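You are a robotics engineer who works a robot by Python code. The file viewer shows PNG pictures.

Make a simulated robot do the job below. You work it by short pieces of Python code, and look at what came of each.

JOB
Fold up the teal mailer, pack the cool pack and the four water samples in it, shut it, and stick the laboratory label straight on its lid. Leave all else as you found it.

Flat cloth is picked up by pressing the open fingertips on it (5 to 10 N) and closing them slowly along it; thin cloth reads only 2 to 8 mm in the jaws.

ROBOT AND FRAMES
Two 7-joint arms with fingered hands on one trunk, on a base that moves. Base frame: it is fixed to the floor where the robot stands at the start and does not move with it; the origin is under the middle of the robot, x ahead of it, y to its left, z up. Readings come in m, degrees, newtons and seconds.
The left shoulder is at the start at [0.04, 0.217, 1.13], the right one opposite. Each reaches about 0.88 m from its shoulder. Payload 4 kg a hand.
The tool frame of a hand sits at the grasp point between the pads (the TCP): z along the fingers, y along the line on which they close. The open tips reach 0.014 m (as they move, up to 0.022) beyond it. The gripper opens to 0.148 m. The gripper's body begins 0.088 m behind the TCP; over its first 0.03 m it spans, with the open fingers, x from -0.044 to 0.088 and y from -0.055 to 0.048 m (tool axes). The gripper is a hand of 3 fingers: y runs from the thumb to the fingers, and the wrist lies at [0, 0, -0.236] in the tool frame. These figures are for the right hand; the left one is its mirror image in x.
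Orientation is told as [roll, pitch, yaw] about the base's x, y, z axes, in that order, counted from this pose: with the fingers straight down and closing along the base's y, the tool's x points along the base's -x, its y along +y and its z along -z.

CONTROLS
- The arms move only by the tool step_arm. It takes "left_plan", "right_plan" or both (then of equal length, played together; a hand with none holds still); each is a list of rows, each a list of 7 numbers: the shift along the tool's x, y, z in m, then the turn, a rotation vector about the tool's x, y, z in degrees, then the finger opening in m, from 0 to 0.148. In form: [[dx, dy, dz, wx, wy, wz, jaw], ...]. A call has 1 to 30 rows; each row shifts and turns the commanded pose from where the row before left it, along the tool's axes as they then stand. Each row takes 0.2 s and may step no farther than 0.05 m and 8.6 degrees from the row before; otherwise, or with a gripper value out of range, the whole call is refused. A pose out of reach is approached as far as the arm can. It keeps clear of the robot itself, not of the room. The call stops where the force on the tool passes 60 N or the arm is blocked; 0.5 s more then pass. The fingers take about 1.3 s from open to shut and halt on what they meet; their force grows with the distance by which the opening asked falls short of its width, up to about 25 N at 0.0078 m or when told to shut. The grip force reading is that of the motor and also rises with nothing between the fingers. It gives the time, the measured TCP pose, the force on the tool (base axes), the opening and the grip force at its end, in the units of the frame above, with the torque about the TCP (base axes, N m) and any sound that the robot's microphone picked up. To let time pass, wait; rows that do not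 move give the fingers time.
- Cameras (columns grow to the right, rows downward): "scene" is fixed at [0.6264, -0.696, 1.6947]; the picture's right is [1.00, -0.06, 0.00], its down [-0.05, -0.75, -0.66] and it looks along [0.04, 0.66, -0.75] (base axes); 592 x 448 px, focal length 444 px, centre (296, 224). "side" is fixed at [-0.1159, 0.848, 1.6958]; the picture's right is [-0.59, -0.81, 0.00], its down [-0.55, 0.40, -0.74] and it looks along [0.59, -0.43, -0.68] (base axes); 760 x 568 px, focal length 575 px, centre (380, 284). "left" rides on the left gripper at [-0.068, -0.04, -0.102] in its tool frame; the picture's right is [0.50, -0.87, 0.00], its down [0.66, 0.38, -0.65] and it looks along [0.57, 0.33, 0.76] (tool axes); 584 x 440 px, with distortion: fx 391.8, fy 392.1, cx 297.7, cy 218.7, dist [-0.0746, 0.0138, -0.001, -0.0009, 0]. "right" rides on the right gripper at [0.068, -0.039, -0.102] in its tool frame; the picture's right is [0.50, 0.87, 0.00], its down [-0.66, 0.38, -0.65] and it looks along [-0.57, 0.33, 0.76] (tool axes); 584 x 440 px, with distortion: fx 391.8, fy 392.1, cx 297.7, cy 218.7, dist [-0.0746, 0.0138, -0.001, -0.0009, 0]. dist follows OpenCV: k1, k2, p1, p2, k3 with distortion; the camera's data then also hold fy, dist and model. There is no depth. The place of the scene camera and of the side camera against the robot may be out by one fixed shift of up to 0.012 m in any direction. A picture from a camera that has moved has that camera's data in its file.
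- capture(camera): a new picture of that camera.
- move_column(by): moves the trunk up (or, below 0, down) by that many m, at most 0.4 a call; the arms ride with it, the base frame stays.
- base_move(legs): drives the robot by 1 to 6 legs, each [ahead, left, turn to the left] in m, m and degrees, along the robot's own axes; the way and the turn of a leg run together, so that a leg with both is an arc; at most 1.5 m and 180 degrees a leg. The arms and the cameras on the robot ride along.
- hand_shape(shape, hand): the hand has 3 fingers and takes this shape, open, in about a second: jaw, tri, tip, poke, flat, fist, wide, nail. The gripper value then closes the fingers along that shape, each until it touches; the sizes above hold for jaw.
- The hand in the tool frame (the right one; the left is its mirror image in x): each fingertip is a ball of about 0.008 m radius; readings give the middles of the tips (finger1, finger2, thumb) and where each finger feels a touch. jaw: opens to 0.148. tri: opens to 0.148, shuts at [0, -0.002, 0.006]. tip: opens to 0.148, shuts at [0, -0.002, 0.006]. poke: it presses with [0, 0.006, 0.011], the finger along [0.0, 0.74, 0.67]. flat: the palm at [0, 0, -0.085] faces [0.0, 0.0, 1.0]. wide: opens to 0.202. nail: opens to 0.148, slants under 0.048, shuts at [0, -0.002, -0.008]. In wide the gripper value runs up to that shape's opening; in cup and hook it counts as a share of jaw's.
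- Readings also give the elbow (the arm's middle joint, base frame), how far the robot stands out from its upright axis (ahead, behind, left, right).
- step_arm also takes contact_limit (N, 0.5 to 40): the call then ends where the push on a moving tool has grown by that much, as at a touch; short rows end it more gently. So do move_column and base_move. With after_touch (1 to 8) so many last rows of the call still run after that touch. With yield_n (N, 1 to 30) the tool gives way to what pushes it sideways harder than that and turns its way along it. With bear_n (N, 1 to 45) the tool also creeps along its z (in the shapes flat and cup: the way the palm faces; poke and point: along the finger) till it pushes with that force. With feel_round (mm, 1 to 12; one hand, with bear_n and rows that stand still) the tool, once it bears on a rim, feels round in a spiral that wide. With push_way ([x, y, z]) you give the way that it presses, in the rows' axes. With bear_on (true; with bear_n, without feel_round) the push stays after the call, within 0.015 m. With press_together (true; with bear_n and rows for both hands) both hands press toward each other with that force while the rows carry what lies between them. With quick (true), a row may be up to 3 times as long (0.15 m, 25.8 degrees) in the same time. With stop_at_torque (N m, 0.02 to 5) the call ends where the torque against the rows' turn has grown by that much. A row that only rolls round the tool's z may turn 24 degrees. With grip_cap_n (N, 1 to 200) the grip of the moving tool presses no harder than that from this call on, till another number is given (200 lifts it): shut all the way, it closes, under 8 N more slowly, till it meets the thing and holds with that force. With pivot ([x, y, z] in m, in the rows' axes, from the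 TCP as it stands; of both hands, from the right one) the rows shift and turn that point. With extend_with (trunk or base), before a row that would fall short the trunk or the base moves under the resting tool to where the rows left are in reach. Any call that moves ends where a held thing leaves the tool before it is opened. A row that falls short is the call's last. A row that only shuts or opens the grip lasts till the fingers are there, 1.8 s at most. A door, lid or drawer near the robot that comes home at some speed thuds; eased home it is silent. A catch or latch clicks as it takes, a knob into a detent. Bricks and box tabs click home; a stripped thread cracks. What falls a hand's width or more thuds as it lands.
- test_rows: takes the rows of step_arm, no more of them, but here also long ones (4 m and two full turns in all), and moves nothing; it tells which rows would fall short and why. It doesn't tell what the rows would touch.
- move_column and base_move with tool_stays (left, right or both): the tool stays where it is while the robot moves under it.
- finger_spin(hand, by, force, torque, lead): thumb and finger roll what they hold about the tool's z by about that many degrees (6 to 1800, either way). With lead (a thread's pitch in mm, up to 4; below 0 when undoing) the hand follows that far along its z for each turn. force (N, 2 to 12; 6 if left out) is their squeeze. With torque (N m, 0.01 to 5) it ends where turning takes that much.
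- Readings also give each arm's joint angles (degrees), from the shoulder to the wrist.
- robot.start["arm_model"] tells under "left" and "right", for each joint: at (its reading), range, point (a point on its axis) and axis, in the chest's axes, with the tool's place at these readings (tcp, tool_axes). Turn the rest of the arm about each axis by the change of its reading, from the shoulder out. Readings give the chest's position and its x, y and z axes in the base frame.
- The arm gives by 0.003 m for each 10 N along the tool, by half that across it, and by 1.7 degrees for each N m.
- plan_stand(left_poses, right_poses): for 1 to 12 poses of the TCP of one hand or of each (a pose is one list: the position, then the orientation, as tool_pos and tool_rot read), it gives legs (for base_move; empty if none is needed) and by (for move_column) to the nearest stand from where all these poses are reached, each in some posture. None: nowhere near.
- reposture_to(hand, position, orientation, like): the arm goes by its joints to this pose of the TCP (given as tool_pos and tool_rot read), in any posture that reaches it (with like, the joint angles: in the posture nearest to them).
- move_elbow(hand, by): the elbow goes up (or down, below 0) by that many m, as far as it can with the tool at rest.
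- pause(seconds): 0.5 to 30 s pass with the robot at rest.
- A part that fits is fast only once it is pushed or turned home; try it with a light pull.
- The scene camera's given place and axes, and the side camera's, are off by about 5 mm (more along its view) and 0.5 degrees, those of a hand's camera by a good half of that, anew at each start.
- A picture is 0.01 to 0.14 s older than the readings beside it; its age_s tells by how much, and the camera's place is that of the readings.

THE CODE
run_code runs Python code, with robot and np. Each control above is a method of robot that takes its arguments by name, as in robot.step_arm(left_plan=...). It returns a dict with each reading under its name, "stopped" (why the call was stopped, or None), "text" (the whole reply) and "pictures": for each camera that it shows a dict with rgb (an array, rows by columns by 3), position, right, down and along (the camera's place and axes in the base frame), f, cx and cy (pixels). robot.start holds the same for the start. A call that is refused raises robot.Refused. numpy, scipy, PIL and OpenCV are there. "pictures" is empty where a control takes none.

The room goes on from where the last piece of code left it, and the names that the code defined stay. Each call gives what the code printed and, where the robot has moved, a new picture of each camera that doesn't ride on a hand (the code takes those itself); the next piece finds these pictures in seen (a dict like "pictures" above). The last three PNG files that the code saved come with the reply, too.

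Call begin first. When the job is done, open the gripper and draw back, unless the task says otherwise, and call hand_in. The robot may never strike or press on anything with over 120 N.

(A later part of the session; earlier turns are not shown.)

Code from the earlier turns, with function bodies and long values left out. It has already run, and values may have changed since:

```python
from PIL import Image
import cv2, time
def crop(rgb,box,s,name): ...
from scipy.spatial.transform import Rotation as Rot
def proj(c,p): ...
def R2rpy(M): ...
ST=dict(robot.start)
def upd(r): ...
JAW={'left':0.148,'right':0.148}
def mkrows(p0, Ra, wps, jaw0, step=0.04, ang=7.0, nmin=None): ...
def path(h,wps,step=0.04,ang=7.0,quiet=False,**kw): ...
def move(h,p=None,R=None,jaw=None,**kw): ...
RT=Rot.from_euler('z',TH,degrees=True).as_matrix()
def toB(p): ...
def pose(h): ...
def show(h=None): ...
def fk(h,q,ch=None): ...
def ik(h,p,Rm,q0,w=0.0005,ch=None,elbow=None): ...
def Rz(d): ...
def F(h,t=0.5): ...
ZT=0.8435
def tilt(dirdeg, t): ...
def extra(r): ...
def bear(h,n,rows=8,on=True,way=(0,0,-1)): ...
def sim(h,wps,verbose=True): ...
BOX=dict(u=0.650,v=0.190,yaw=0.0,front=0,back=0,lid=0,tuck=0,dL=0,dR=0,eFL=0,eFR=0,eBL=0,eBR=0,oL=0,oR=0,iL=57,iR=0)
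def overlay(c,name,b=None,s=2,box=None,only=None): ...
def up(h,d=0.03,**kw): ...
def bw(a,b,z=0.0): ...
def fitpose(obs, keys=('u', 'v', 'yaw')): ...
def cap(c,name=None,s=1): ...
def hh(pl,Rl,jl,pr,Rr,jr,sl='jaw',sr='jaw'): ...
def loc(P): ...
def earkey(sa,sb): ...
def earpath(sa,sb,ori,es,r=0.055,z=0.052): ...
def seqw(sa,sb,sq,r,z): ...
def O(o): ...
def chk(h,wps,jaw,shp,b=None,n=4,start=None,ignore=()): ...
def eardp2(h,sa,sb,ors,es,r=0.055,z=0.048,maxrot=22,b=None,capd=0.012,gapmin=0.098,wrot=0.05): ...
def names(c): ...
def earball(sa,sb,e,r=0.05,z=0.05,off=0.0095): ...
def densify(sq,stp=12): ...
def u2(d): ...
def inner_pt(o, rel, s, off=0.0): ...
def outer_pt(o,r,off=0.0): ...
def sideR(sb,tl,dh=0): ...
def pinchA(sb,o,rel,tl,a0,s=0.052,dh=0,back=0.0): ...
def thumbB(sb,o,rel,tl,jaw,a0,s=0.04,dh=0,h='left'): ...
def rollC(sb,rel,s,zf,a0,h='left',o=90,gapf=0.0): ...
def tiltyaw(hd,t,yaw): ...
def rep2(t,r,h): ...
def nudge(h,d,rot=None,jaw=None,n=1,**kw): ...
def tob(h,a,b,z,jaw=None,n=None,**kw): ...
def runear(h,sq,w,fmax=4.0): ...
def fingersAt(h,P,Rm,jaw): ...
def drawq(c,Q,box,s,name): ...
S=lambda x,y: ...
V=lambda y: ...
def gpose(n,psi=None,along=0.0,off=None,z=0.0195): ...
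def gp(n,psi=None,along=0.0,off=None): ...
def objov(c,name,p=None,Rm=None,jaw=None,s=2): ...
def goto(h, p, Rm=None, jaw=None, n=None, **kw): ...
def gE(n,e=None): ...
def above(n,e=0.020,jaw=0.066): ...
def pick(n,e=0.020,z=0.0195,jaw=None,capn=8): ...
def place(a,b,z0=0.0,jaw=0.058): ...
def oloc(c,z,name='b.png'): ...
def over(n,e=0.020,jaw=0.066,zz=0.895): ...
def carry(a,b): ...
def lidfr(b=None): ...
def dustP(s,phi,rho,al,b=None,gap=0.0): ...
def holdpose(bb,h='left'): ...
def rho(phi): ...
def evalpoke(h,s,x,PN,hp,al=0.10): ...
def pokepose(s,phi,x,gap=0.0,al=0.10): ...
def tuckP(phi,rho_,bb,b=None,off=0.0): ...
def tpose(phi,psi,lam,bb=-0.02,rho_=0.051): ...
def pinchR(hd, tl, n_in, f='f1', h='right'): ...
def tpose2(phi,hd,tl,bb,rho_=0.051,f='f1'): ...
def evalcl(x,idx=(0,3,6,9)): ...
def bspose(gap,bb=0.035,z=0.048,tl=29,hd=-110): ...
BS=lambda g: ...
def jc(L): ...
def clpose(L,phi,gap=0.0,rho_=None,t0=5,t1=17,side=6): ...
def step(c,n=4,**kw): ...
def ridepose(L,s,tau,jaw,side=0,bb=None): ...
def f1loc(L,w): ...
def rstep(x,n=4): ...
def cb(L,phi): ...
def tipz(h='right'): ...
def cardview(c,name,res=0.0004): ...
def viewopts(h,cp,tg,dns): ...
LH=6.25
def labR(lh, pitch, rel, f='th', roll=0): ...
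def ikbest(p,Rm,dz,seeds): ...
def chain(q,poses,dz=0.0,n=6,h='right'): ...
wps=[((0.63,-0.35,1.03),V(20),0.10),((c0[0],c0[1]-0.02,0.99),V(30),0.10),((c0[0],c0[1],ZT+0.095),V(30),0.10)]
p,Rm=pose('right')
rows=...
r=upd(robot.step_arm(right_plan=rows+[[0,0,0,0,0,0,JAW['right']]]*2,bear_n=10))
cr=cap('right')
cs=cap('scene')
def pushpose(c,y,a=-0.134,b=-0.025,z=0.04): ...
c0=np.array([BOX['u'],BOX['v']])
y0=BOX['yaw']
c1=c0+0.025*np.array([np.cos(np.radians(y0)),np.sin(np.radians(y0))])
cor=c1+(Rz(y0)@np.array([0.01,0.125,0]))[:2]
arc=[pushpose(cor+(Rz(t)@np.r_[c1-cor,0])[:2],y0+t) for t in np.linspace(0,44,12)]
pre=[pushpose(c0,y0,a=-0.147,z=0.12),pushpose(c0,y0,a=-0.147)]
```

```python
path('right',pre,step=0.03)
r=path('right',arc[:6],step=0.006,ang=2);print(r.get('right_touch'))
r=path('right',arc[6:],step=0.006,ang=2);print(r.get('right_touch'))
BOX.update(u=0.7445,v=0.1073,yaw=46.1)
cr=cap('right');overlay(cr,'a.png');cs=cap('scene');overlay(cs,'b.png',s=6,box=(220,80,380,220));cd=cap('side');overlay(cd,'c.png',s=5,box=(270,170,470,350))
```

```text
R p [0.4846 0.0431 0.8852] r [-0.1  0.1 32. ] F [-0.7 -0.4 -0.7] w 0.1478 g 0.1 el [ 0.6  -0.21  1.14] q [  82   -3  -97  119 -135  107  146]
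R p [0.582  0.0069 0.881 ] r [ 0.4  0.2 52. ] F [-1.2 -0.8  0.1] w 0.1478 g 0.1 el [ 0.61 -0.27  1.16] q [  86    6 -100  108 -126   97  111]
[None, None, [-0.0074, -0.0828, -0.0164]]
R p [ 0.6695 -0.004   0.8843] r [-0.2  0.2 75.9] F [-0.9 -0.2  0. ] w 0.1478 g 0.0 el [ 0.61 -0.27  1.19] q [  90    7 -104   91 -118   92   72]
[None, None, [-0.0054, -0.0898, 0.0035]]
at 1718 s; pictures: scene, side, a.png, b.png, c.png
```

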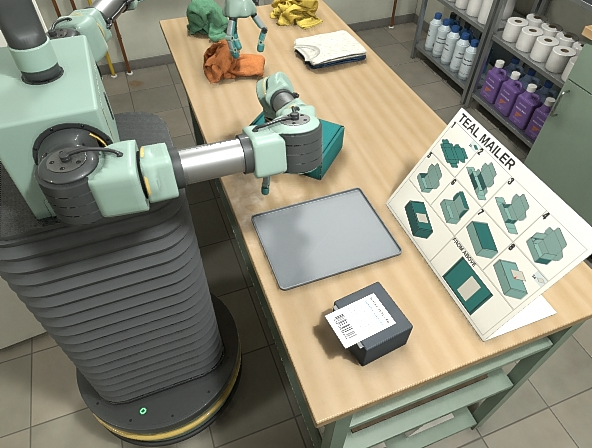

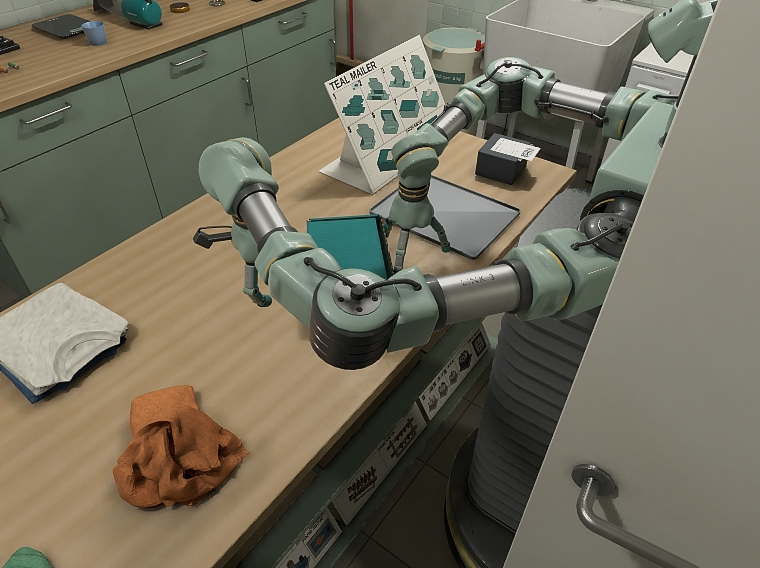

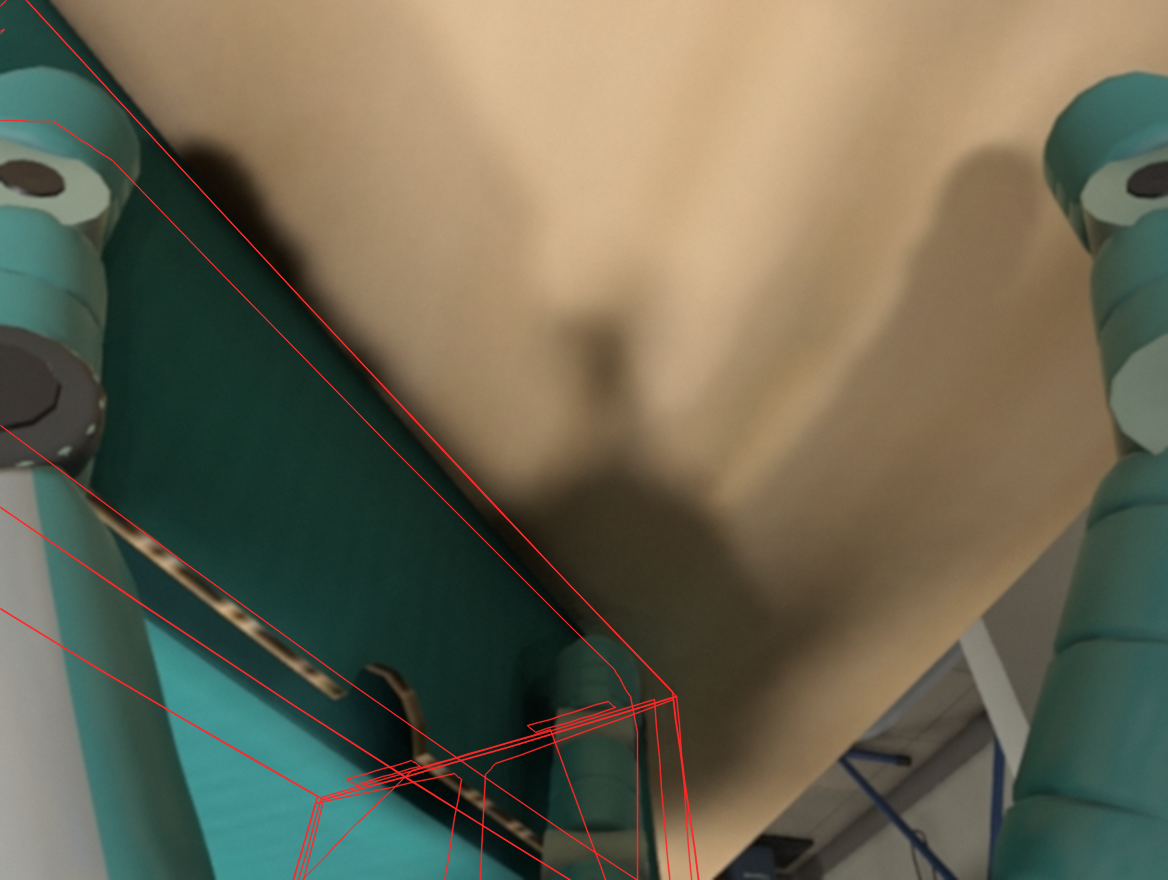

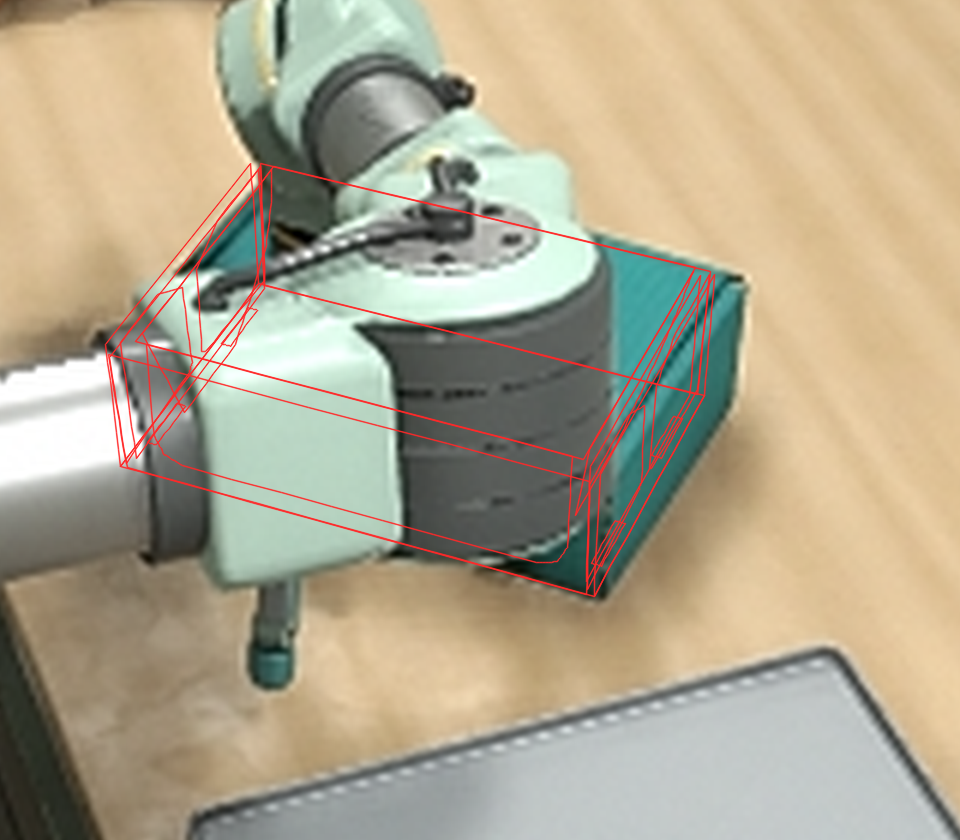

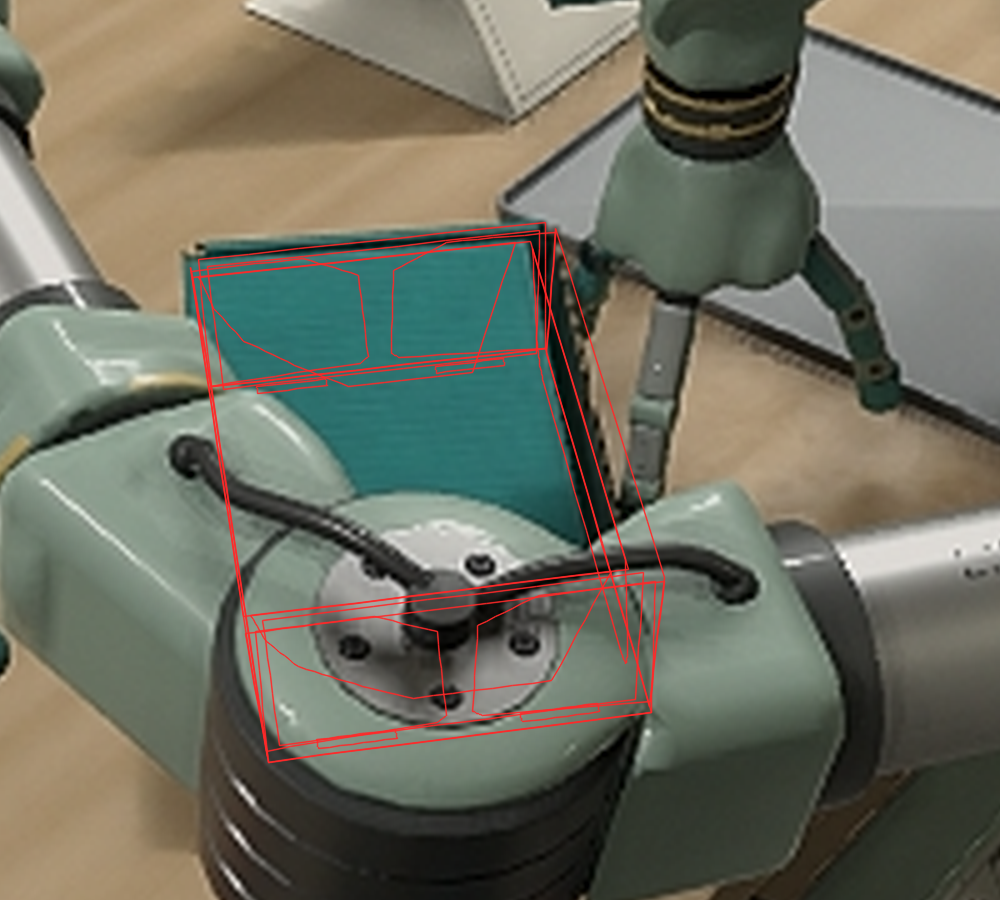

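```python
S6=lambda x,y:(220+x/6,80+y/6);D5=lambda x,y:(270+x/5,170+y/5)
f=fitpose([(cs,S6(602,600),(-0.081,-0.1245,-0.003)),(cs,S6(735,402),(0.081,-0.1245,-0.003)),(cs,S6(748,285),(0.079,-0.1245,0.074)),(cd,D5(200,243),(0.079,-0.1245,0.074)),(cd,D5(545,222),(-0.079,-0.1245,0.074)),(cr,(370/2,665/2),(-0.083,0.0,0.059))])
BOX.update(f);overlay(cr,'a.png')
yb=BOX['yaw']
def backpose(a,z=0.066,b=-0.02): return bw(a,b,z),V(90+yb),0.12
wl=[(bw(0.15,0.05,0.16),V(90+yb),0.12),backpose(0.147,0.11),backpose(0.147)]
chk('left',wl,0.07,'jaw');sim('left',wl+[backpose(0.12)]);print(hh(*backpose(0.12),*pose('right'),0.148))
```

```text
{'u': np.float64(0.7575), 'v': np.float64(0.1063), 'yaw': np.float64(42.2816)} res [ 0.4  1.   0.1  0.8 -0.2 -0.5 -0.9 -1.3 -0.8 -1.7  0.3  0.4]
   lid/f2.tip:79 | lid/f2.tip:34 | lid/f2.d:18
   q [  92   31  -84   56 -134  120   27] el [0.57 0.34 1.21] err 0.000
   q [  88   14  -83   31 -134  112   22] el [0.6  0.24 1.18] err 0.000
   q [  84   13  -81   29 -133  107   23] el [0.6  0.23 1.16] err 0.000
   q [  83   19  -81   45 -135  109   33] el [0.6  0.27 1.15] err 0.000
  worst 0.000 doorgap 0.159 | every row is in reach
(0.15, 'wrist', 'wrist')
at 1718 s; pictures: scene, side, a.png
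```

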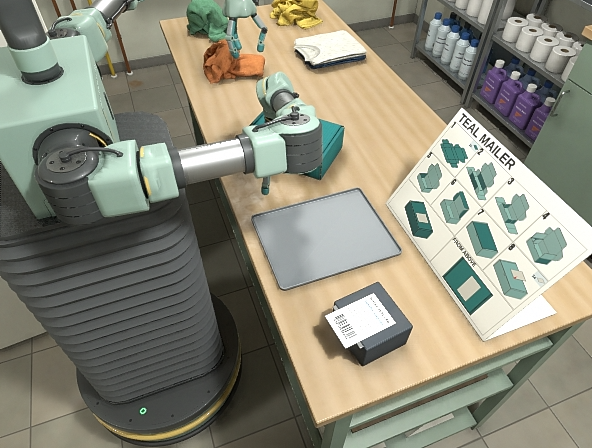

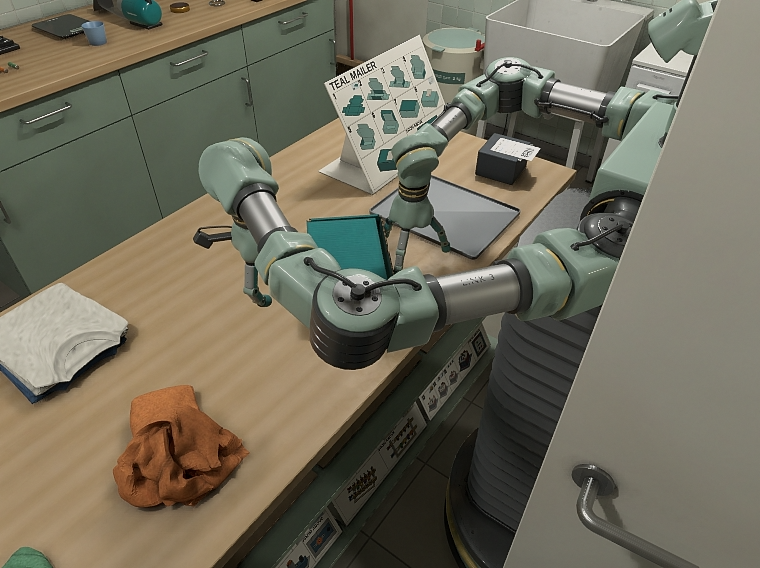

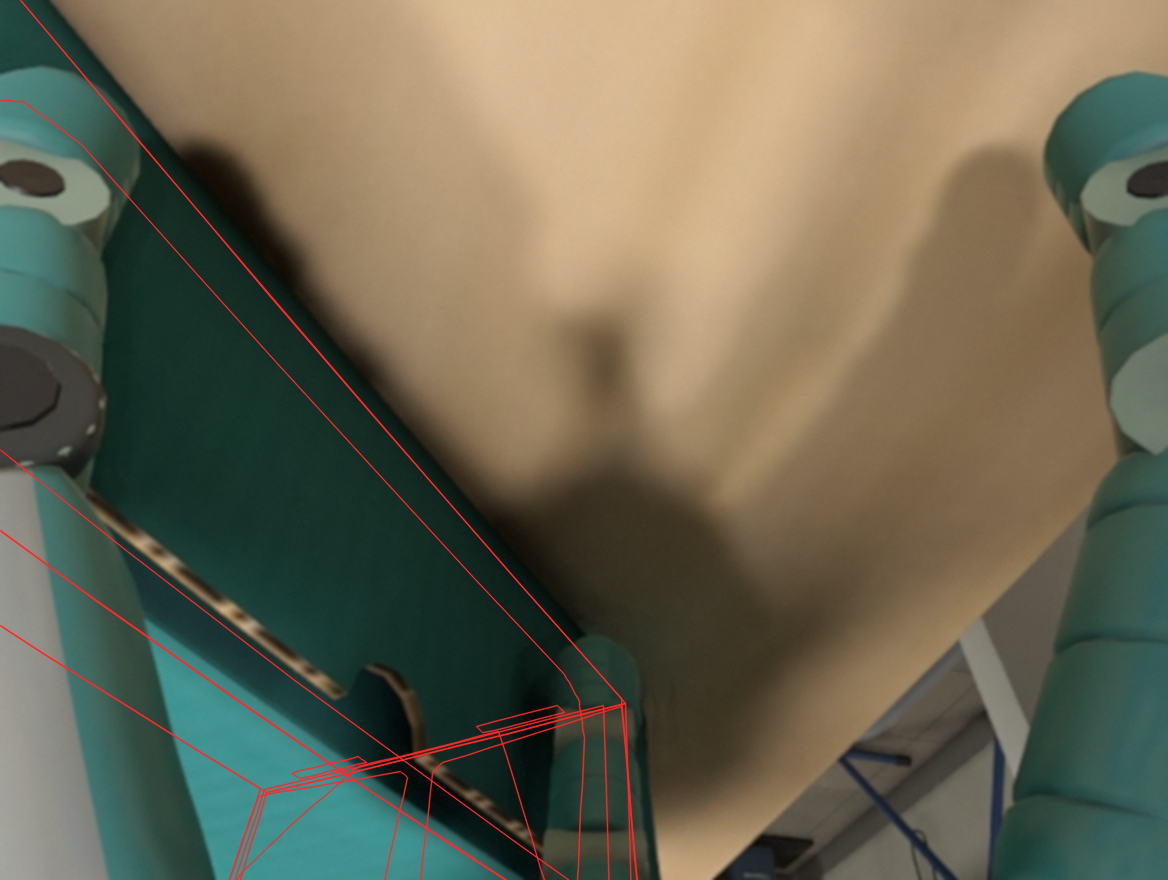

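```python
path('left',wl)
for a in np.arange(0.133,0.108,-0.002):
    r=goto('left',*backpose(a),n=1);fl=Rz(-yb)@F('left');fr=Rz(-yb)@F('right')
    print(round(a,3),fl.round(1),fr.round(1),[t is not None for t in (r.get('left_touch') or [])],[t is not None for t in (r.get('right_touch') or [])])
    if fl[0]>5.5: break
cl=cap('left');overlay(cl,'a.png',b=dict(back=91,lid=90,front=90));cd=cap('side');crop(cd['rgb'],(270,170,470,350),5,'c.png');cr=cap('right','b.png',1.5)
```

```text
L p [0.8786 0.1937 0.9096] r [ -0.1   0.  132.4] F [ 0.2 -0.5  0. ] w 0.1191 g 0.0 el [0.6  0.25 1.16] q [  85   17  -83   36 -132  108   27]
0.133 [-0.7 -0.8  0.2] [-0.3 -0.4 -0.9] [] []
0.131 [0.6 0.4 0. ] [-0.  -0.4  0.2] [] []
0.129 [-0.  -0.6 -0.1] [ 0.6 -0.4  0. ] [] []
0.127 [0.8 0.9 0.3] [-0.1 -0.2 -0.8] [] []
0.125 [ 2.5  1.  -0.5] [-2.5 -0.1 -1.1] [True, True, False] [False, False, True]
0.123 [3.4 0.1 0.4] [-2.1  0.8 -0.5] [False, True, False] [False, False, True]
0.121 [ 3.6 -0.8  1.5] [-1.  -0.2 -0.4] [False, True, False] [False, False, True]
0.119 [ 3.  -1.   1.6] [-3.5  0.8 -0.6] [False, True, False] [False, False, True]
0.117 [6.3 1.1 1.9] [-3.5  1.3  0.2] [False, True, False] [False, False, True]
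at 1740 s; pictures: scene, side, a.png, c.png, b.png
```

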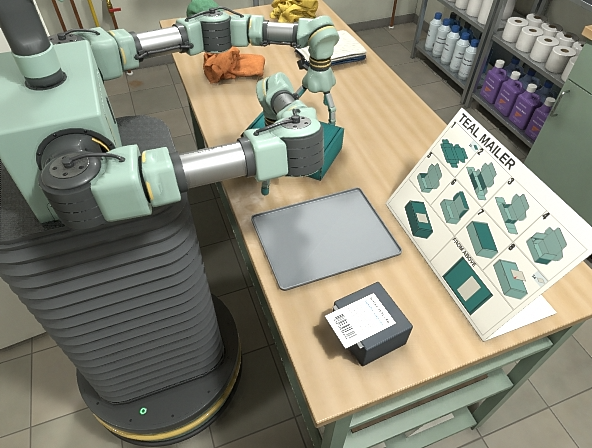

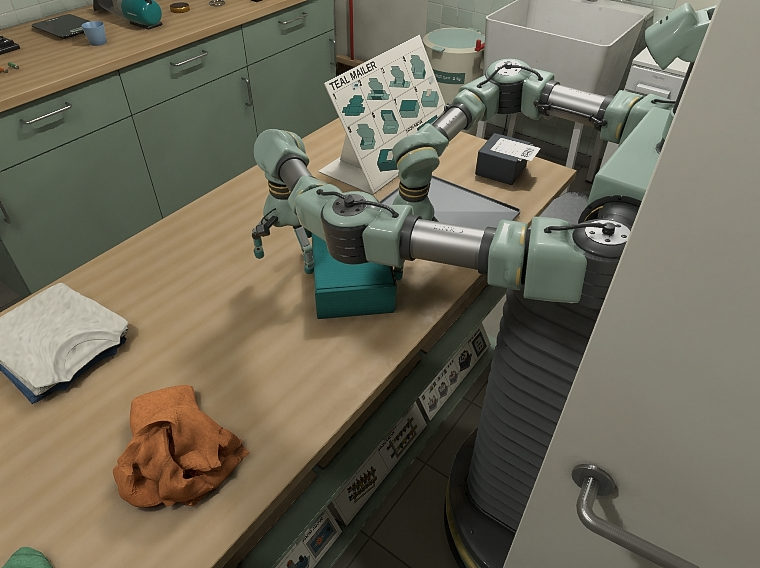

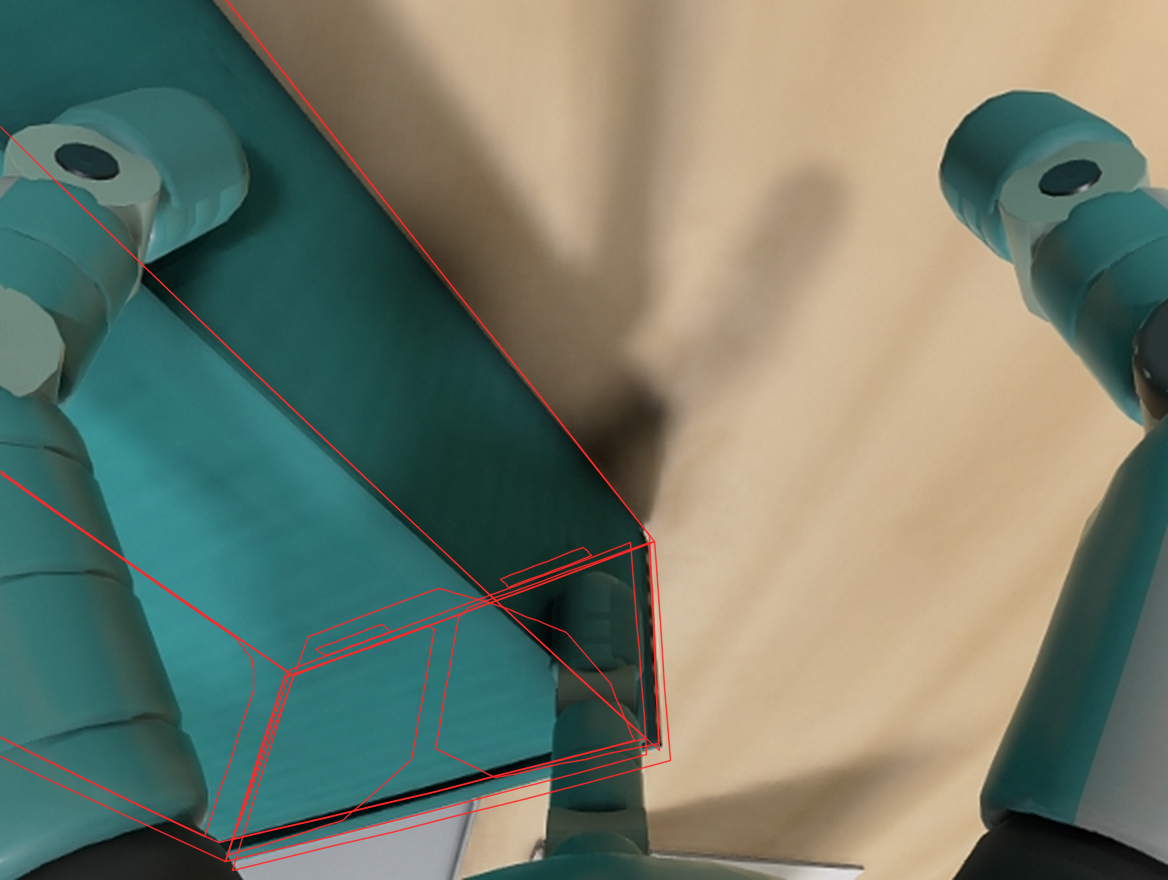

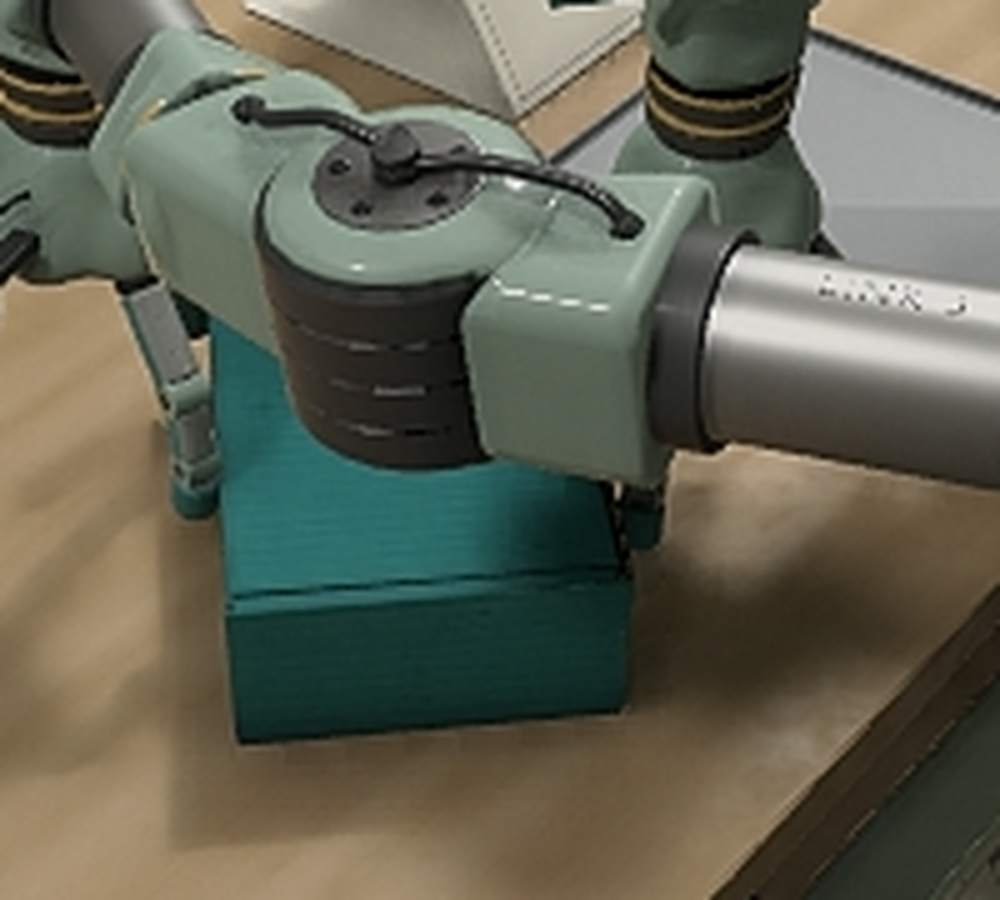

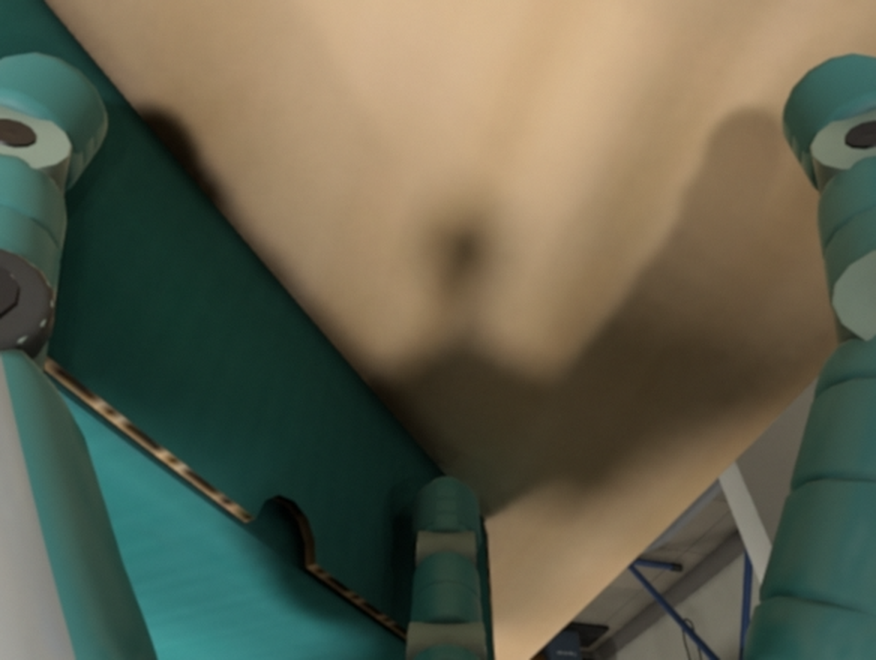

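```python
goto('left',*backpose(0.14));goto('left',*backpose(0.14,0.14))
p,Rm=pose('right');goto('right',p+Rz(yb)@np.array([-0.015,0,0]));up('right',0.09)
sim('left',[((0.72,0.36,1.06),V(100),0.07)],False);move('left',(0.72,0.36,1.06),V(100),0.07)
viewopts('right',bw(-0.02,-0.04,0.33),bw(0,-0.01,0.072),[(0,1,0),(1,1,0),(-1,1,0),(1,0,0)])
```

```text
worst 0.000 doorgap 0.153 | every row is in reach
L p [0.7173 0.3608 1.0575] r [ -0.    0.3 100.2] F [-0.5  0.1 -0.7] w 0.0697 g 0.0 el [0.46 0.47 1.24] q [ 102   58  -89   86 -129  126   -5]
(0, 1, 0) [0.767 0.074 1.045] [-0.02 -0.54 -0.84] [  98.  -21.  -90.   43. -158.  145.   30.] [ 0.57 -0.1   1.24] 0.036 12
(1, 1, 0) [0.762 0.076 1.046] [-0.48 -0.35 -0.8 ] [  97.  -21.  -90.   25. -142.  151.   59.] [ 0.57 -0.1   1.24] 0.056 17
(-1, 1, 0) [0.772 0.076 1.046] [ 0.45 -0.35 -0.82] [ 106.  -21. -107.   58. -134.  115.   25.] [ 0.57 -0.1   1.28] 0.0 0
(1, 0, 0) [0.76  0.08  1.046] [-0.67  0.1  -0.74] [  96.  -19. -108.   11.  -95.  141.  101.] [ 0.58 -0.11  1.22] 0.046 14
at 1749 s; pictures: scene, side
```

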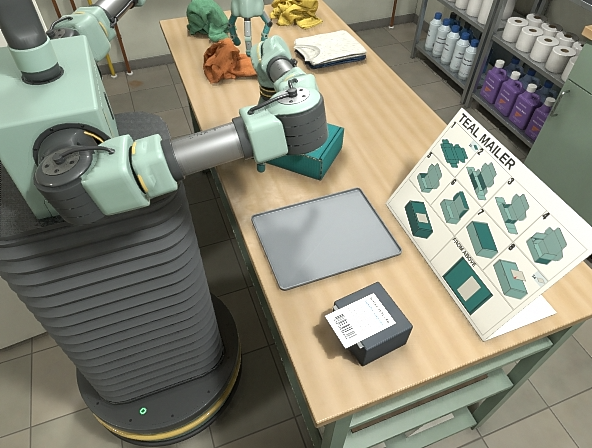

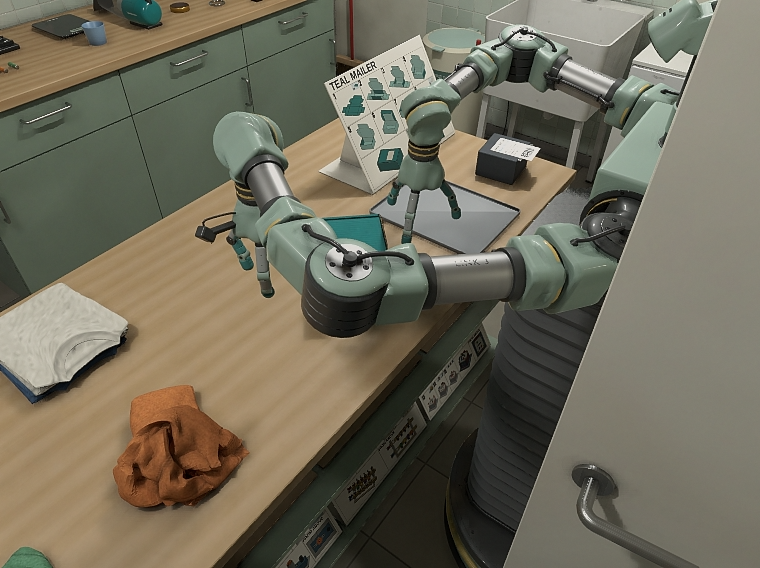

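```python
BOX.update(back=91,lid=90,front=88,u=0.756,v=0.104,yaw=42.5)
Rv=tilt(BOX['yaw']-90,8)@V(BOX['yaw']+60);pv=bw(0,-0.10,0.20)
sim('right',[(pv,Rv)],False);move('right',pv,Rv,0.148)
cr=cap('right');overlay(cr,'a.png');oloc(cr,0.073,'b.png')
```

```text
worst 0.000 doorgap 9.000 | every row is in reach
R p [0.8294 0.033  1.0443] r [ -4.    6.9 102.3] F [ 0.2  0.  -0.4] w 0.1474 g 0.0 el [ 0.56 -0.09  1.24] q [ 102  -24 -109   13 -111  116  -16]
at 1751 s; pictures: scene, side, a.png, b.png
```

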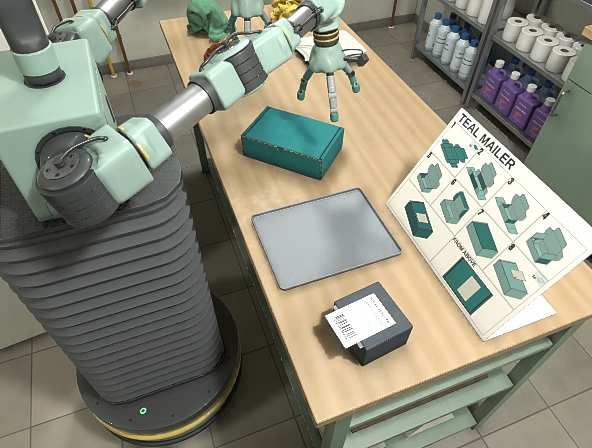

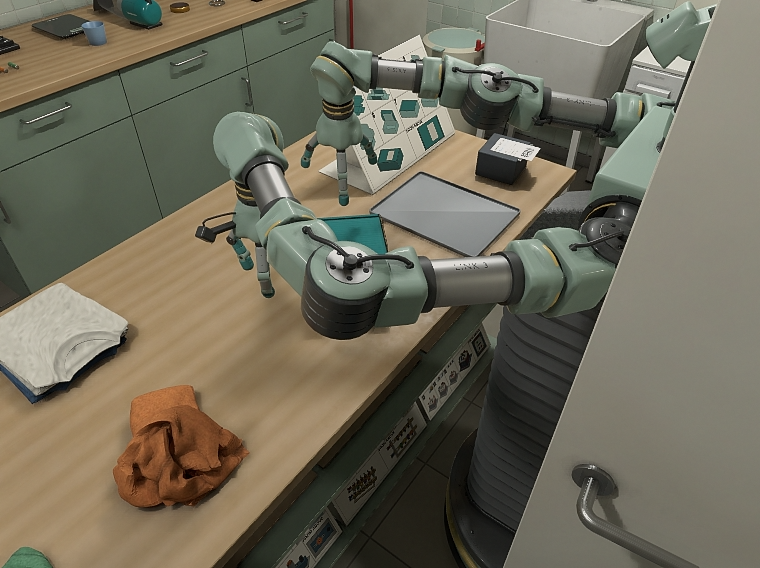

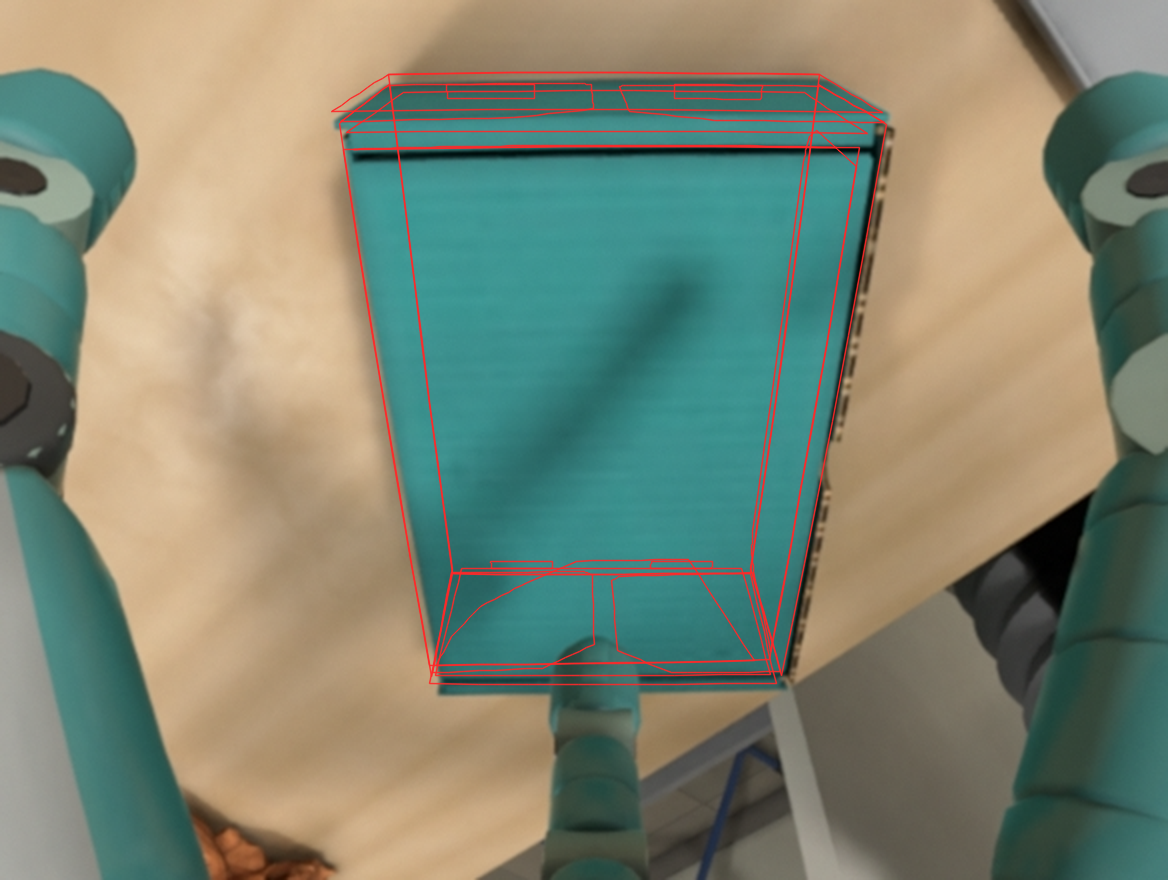

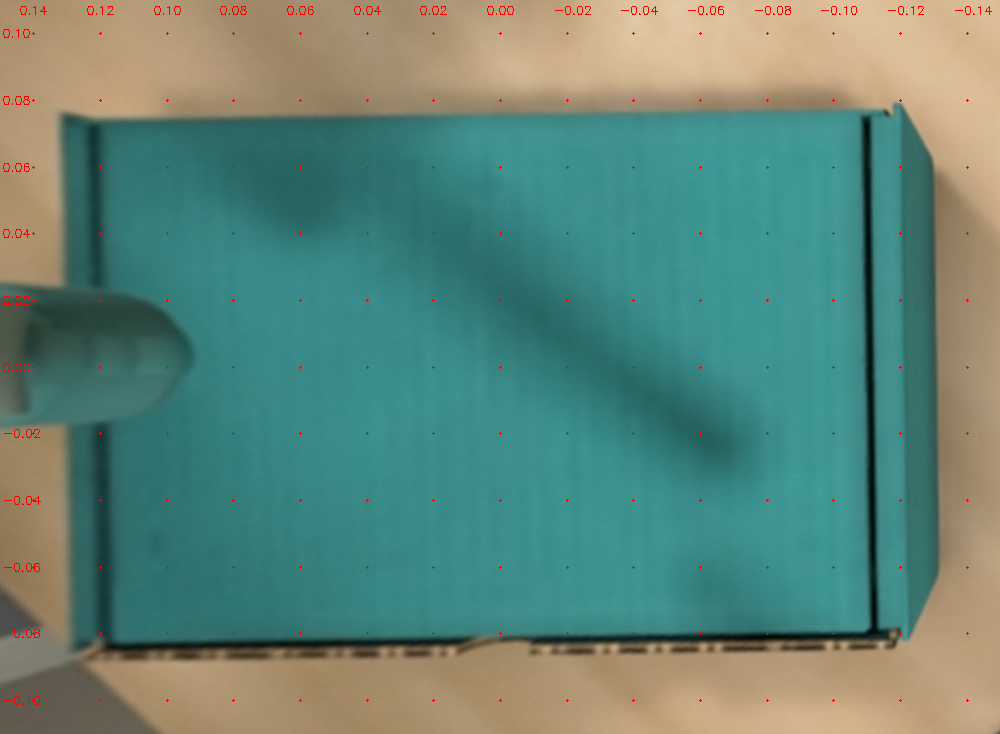

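```python
c_=bw(-0.003,0.003,0);BOX.update(u=float(c_[0]),v=float(c_[1]),yaw=43.2);print(BOX['u'],BOX['v'])
wps=[((0.66,-0.15,1.08),V(130),0.148),((0.60,-0.36,1.10),tilt(-100,15)@V(215),0.148)]
sim('right',wps);path('right',wps)
c2=cap('right')
im=np.array(Image.fromarray(c2['rgb']).resize((1168,880),Image.LANCZOS)).copy()
for v in(-0.7,-0.9,-1.1,-1.3):
    seg=np.array([[u,v,0.0] for u in np.linspace(-0.3,0.9,13)]);cv2.polylines(im,[np.round(proj(c2,seg)*2).astype(np.int32)],False,(255,0,0),1)
    for u in(0.0,0.3,0.6):
        x,y=(proj(c2,[u,v,0])[0]*2).astype(int);cv2.putText(im,'%.1f,%.1f'%(u,v),(int(x),int(y)),0,0.5,(255,255,0),1)
Image.fromarray(im[::-1,::-1]).save('a.png')
```

```text
0.7517613973667227 0.10418506138758339
   q [ 111   30  -95  104 -107  110   -2] el [ 0.56 -0.41  1.3 ] err 0.000
   q [ 134   50 -121  117 -110  119 -108] el [ 0.44 -0.52  1.35] err 0.000
  worst 0.000 doorgap 9.000 | every row is in reach
R p [ 0.5952 -0.3628  1.0993] r [  10.8  -10.8 -146.3] F [ 0.7 -0.8 -0.4] w 0.1474 g 0.0 el [ 0.44 -0.53  1.35] q [ 134   51 -119  118 -111  121 -108]
at 1757 s; pictures: scene, side, a.png
```

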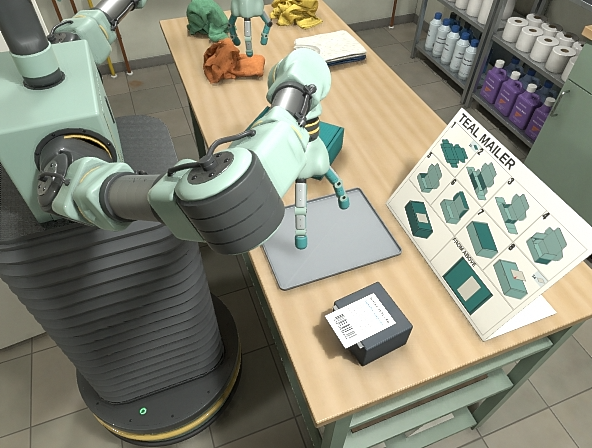

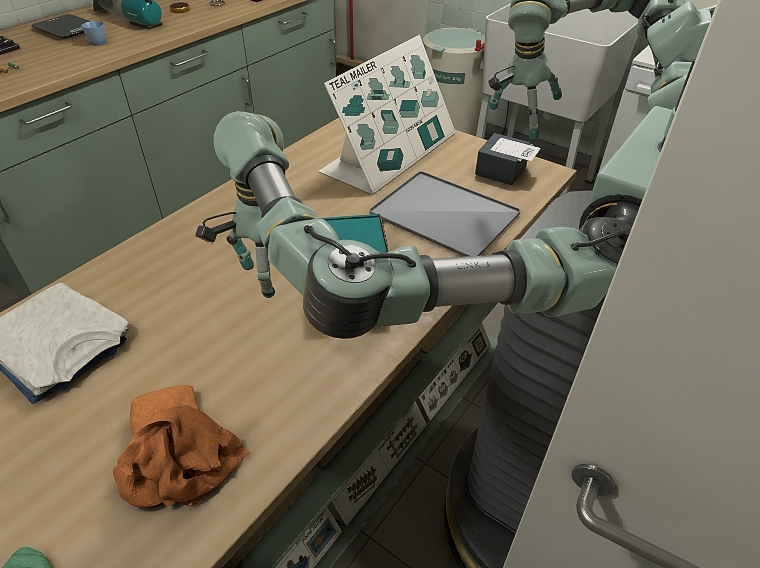

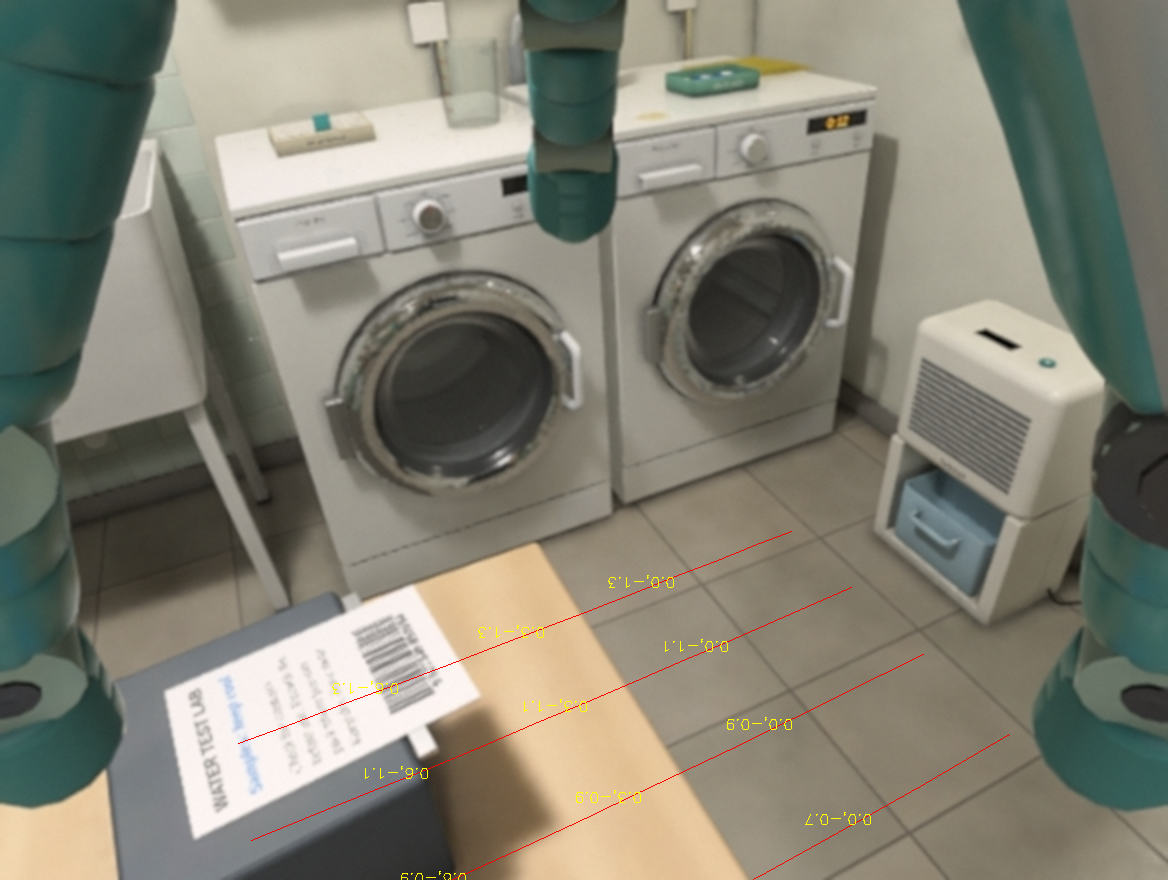

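```python
REL=10;RL,Lf=labR(LH,0,REL)
print(np.degrees(np.linalg.norm(Rot.from_matrix(RL.T@(tilt(LH+REL,90)@V(LH+REL+90))).as_rotvec())))
move('right',(0.60,-0.42,1.08),V(106),0.03)
wps=[((0.62,-0.48,1.06),tilt(16,30)@V(106),0.03),((0.60,-0.52,1.03),tilt(16,60)@V(106),0.03),((0.56,-0.525,1.0),RL,0.03),((0.55,-0.517,0.916),RL,0.03)]
sim('right',wps)
```

```text
1.1480929493832711e-14
R p [ 0.5996 -0.4207  1.0799] r [ -0.3  -0.2 106.1] F [-0.4  0.8  0. ] w 0.0294 g 0.0 el [ 0.38 -0.59  1.26] q [ 123   69 -106  114 -116  123  -14]
   q [ 124   92 -107  121 -116   91  -12] el [ 0.26 -0.62  1.19] err 0.000
   q [ 136  121 -121  125 -110   60  -25] el [ 0.14 -0.59  1.06] err 0.000
   q [ 141  145 -130  118  -69   42  -76] el [ 0.08 -0.49  0.95] err 0.000
   q [ 138  145 -143  109  -46   38 -107] el [ 0.07 -0.48  0.95] err 0.000
  worst 0.000 doorgap 9.000 | every row is in reach
at 1761 s; pictures: scene, side
```

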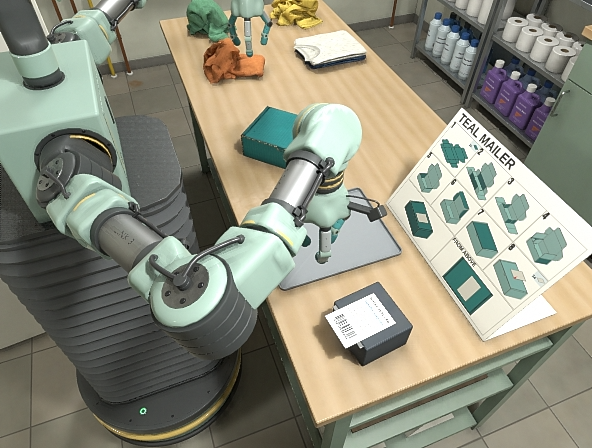

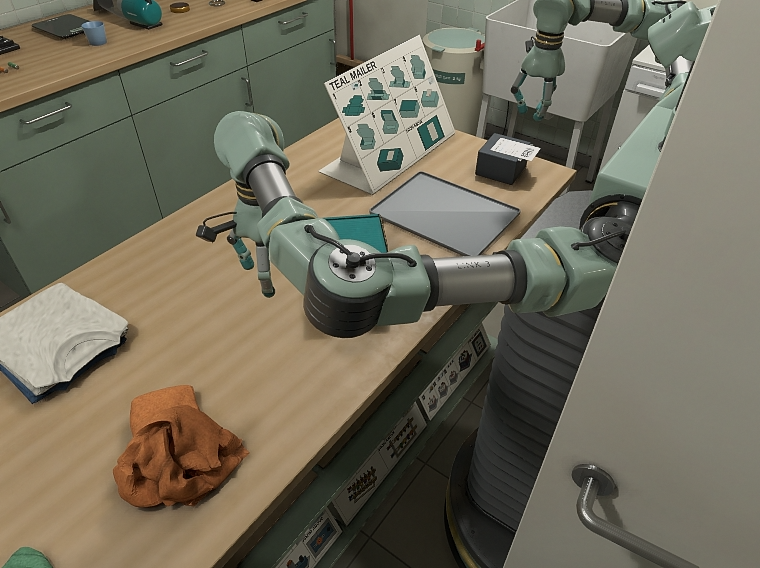

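```python
pt=np.array([0.56,-0.53,1.06])
q,e,a,el_=ik('right',pt,RL,np.array([40,92,-94,115,-80,-65,10.]),w=0.001);print(q.round(),e,el_.round(2))
qs=np.array(ST['right_joint angles'],float)
for t in np.linspace(0,1,6):
    pp,RR,pts=fk('right',qs+(q-qs)*t);print(pp.round(3),'wrist',pts[5].round(3),'el',pts[3].round(2))
r=upd(robot.reposture_to(hand='right',position=[float(x) for x in toB(pt)],orientation=[float(x) for x in R2rpy(RT@RL)],like=[float(x) for x in q]));show('right');print(extra(r))
```

```text
[ 37. 115. -90. 122. -88. -62.  19.] 6.213360863865662e-07 [ 0.17 -0.6   1.28]
[ 0.596 -0.419  1.082] wrist [ 0.593 -0.42   1.318] el [ 0.38 -0.59  1.26]
[ 0.644 -0.42   0.992] wrist [ 0.584 -0.468  1.214] el [ 0.34 -0.61  1.21]
[ 0.662 -0.429  0.944] wrist [ 0.54  -0.51   1.129] el [ 0.29 -0.62  1.18]
[ 0.652 -0.462  0.943] wrist [ 0.474 -0.547  1.072] el [ 0.23 -0.62  1.18]
[ 0.616 -0.506  0.985] wrist [ 0.4   -0.575  1.049] el [ 0.19 -0.62  1.22]
[ 0.56 -0.53  1.06] wrist [ 0.334 -0.596  1.06 ] el [ 0.17 -0.6   1.28]
R p [ 0.5603 -0.5297  1.0595] r [-90.1  -0.1 106.2] F [-0.1  0.6 -0.3] w 0.0294 g 0.0 el [ 0.17 -0.6   1.29] q [ 36 115 -91 122 -88 -63  20]
at 1766 s; pictures: scene, side
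```

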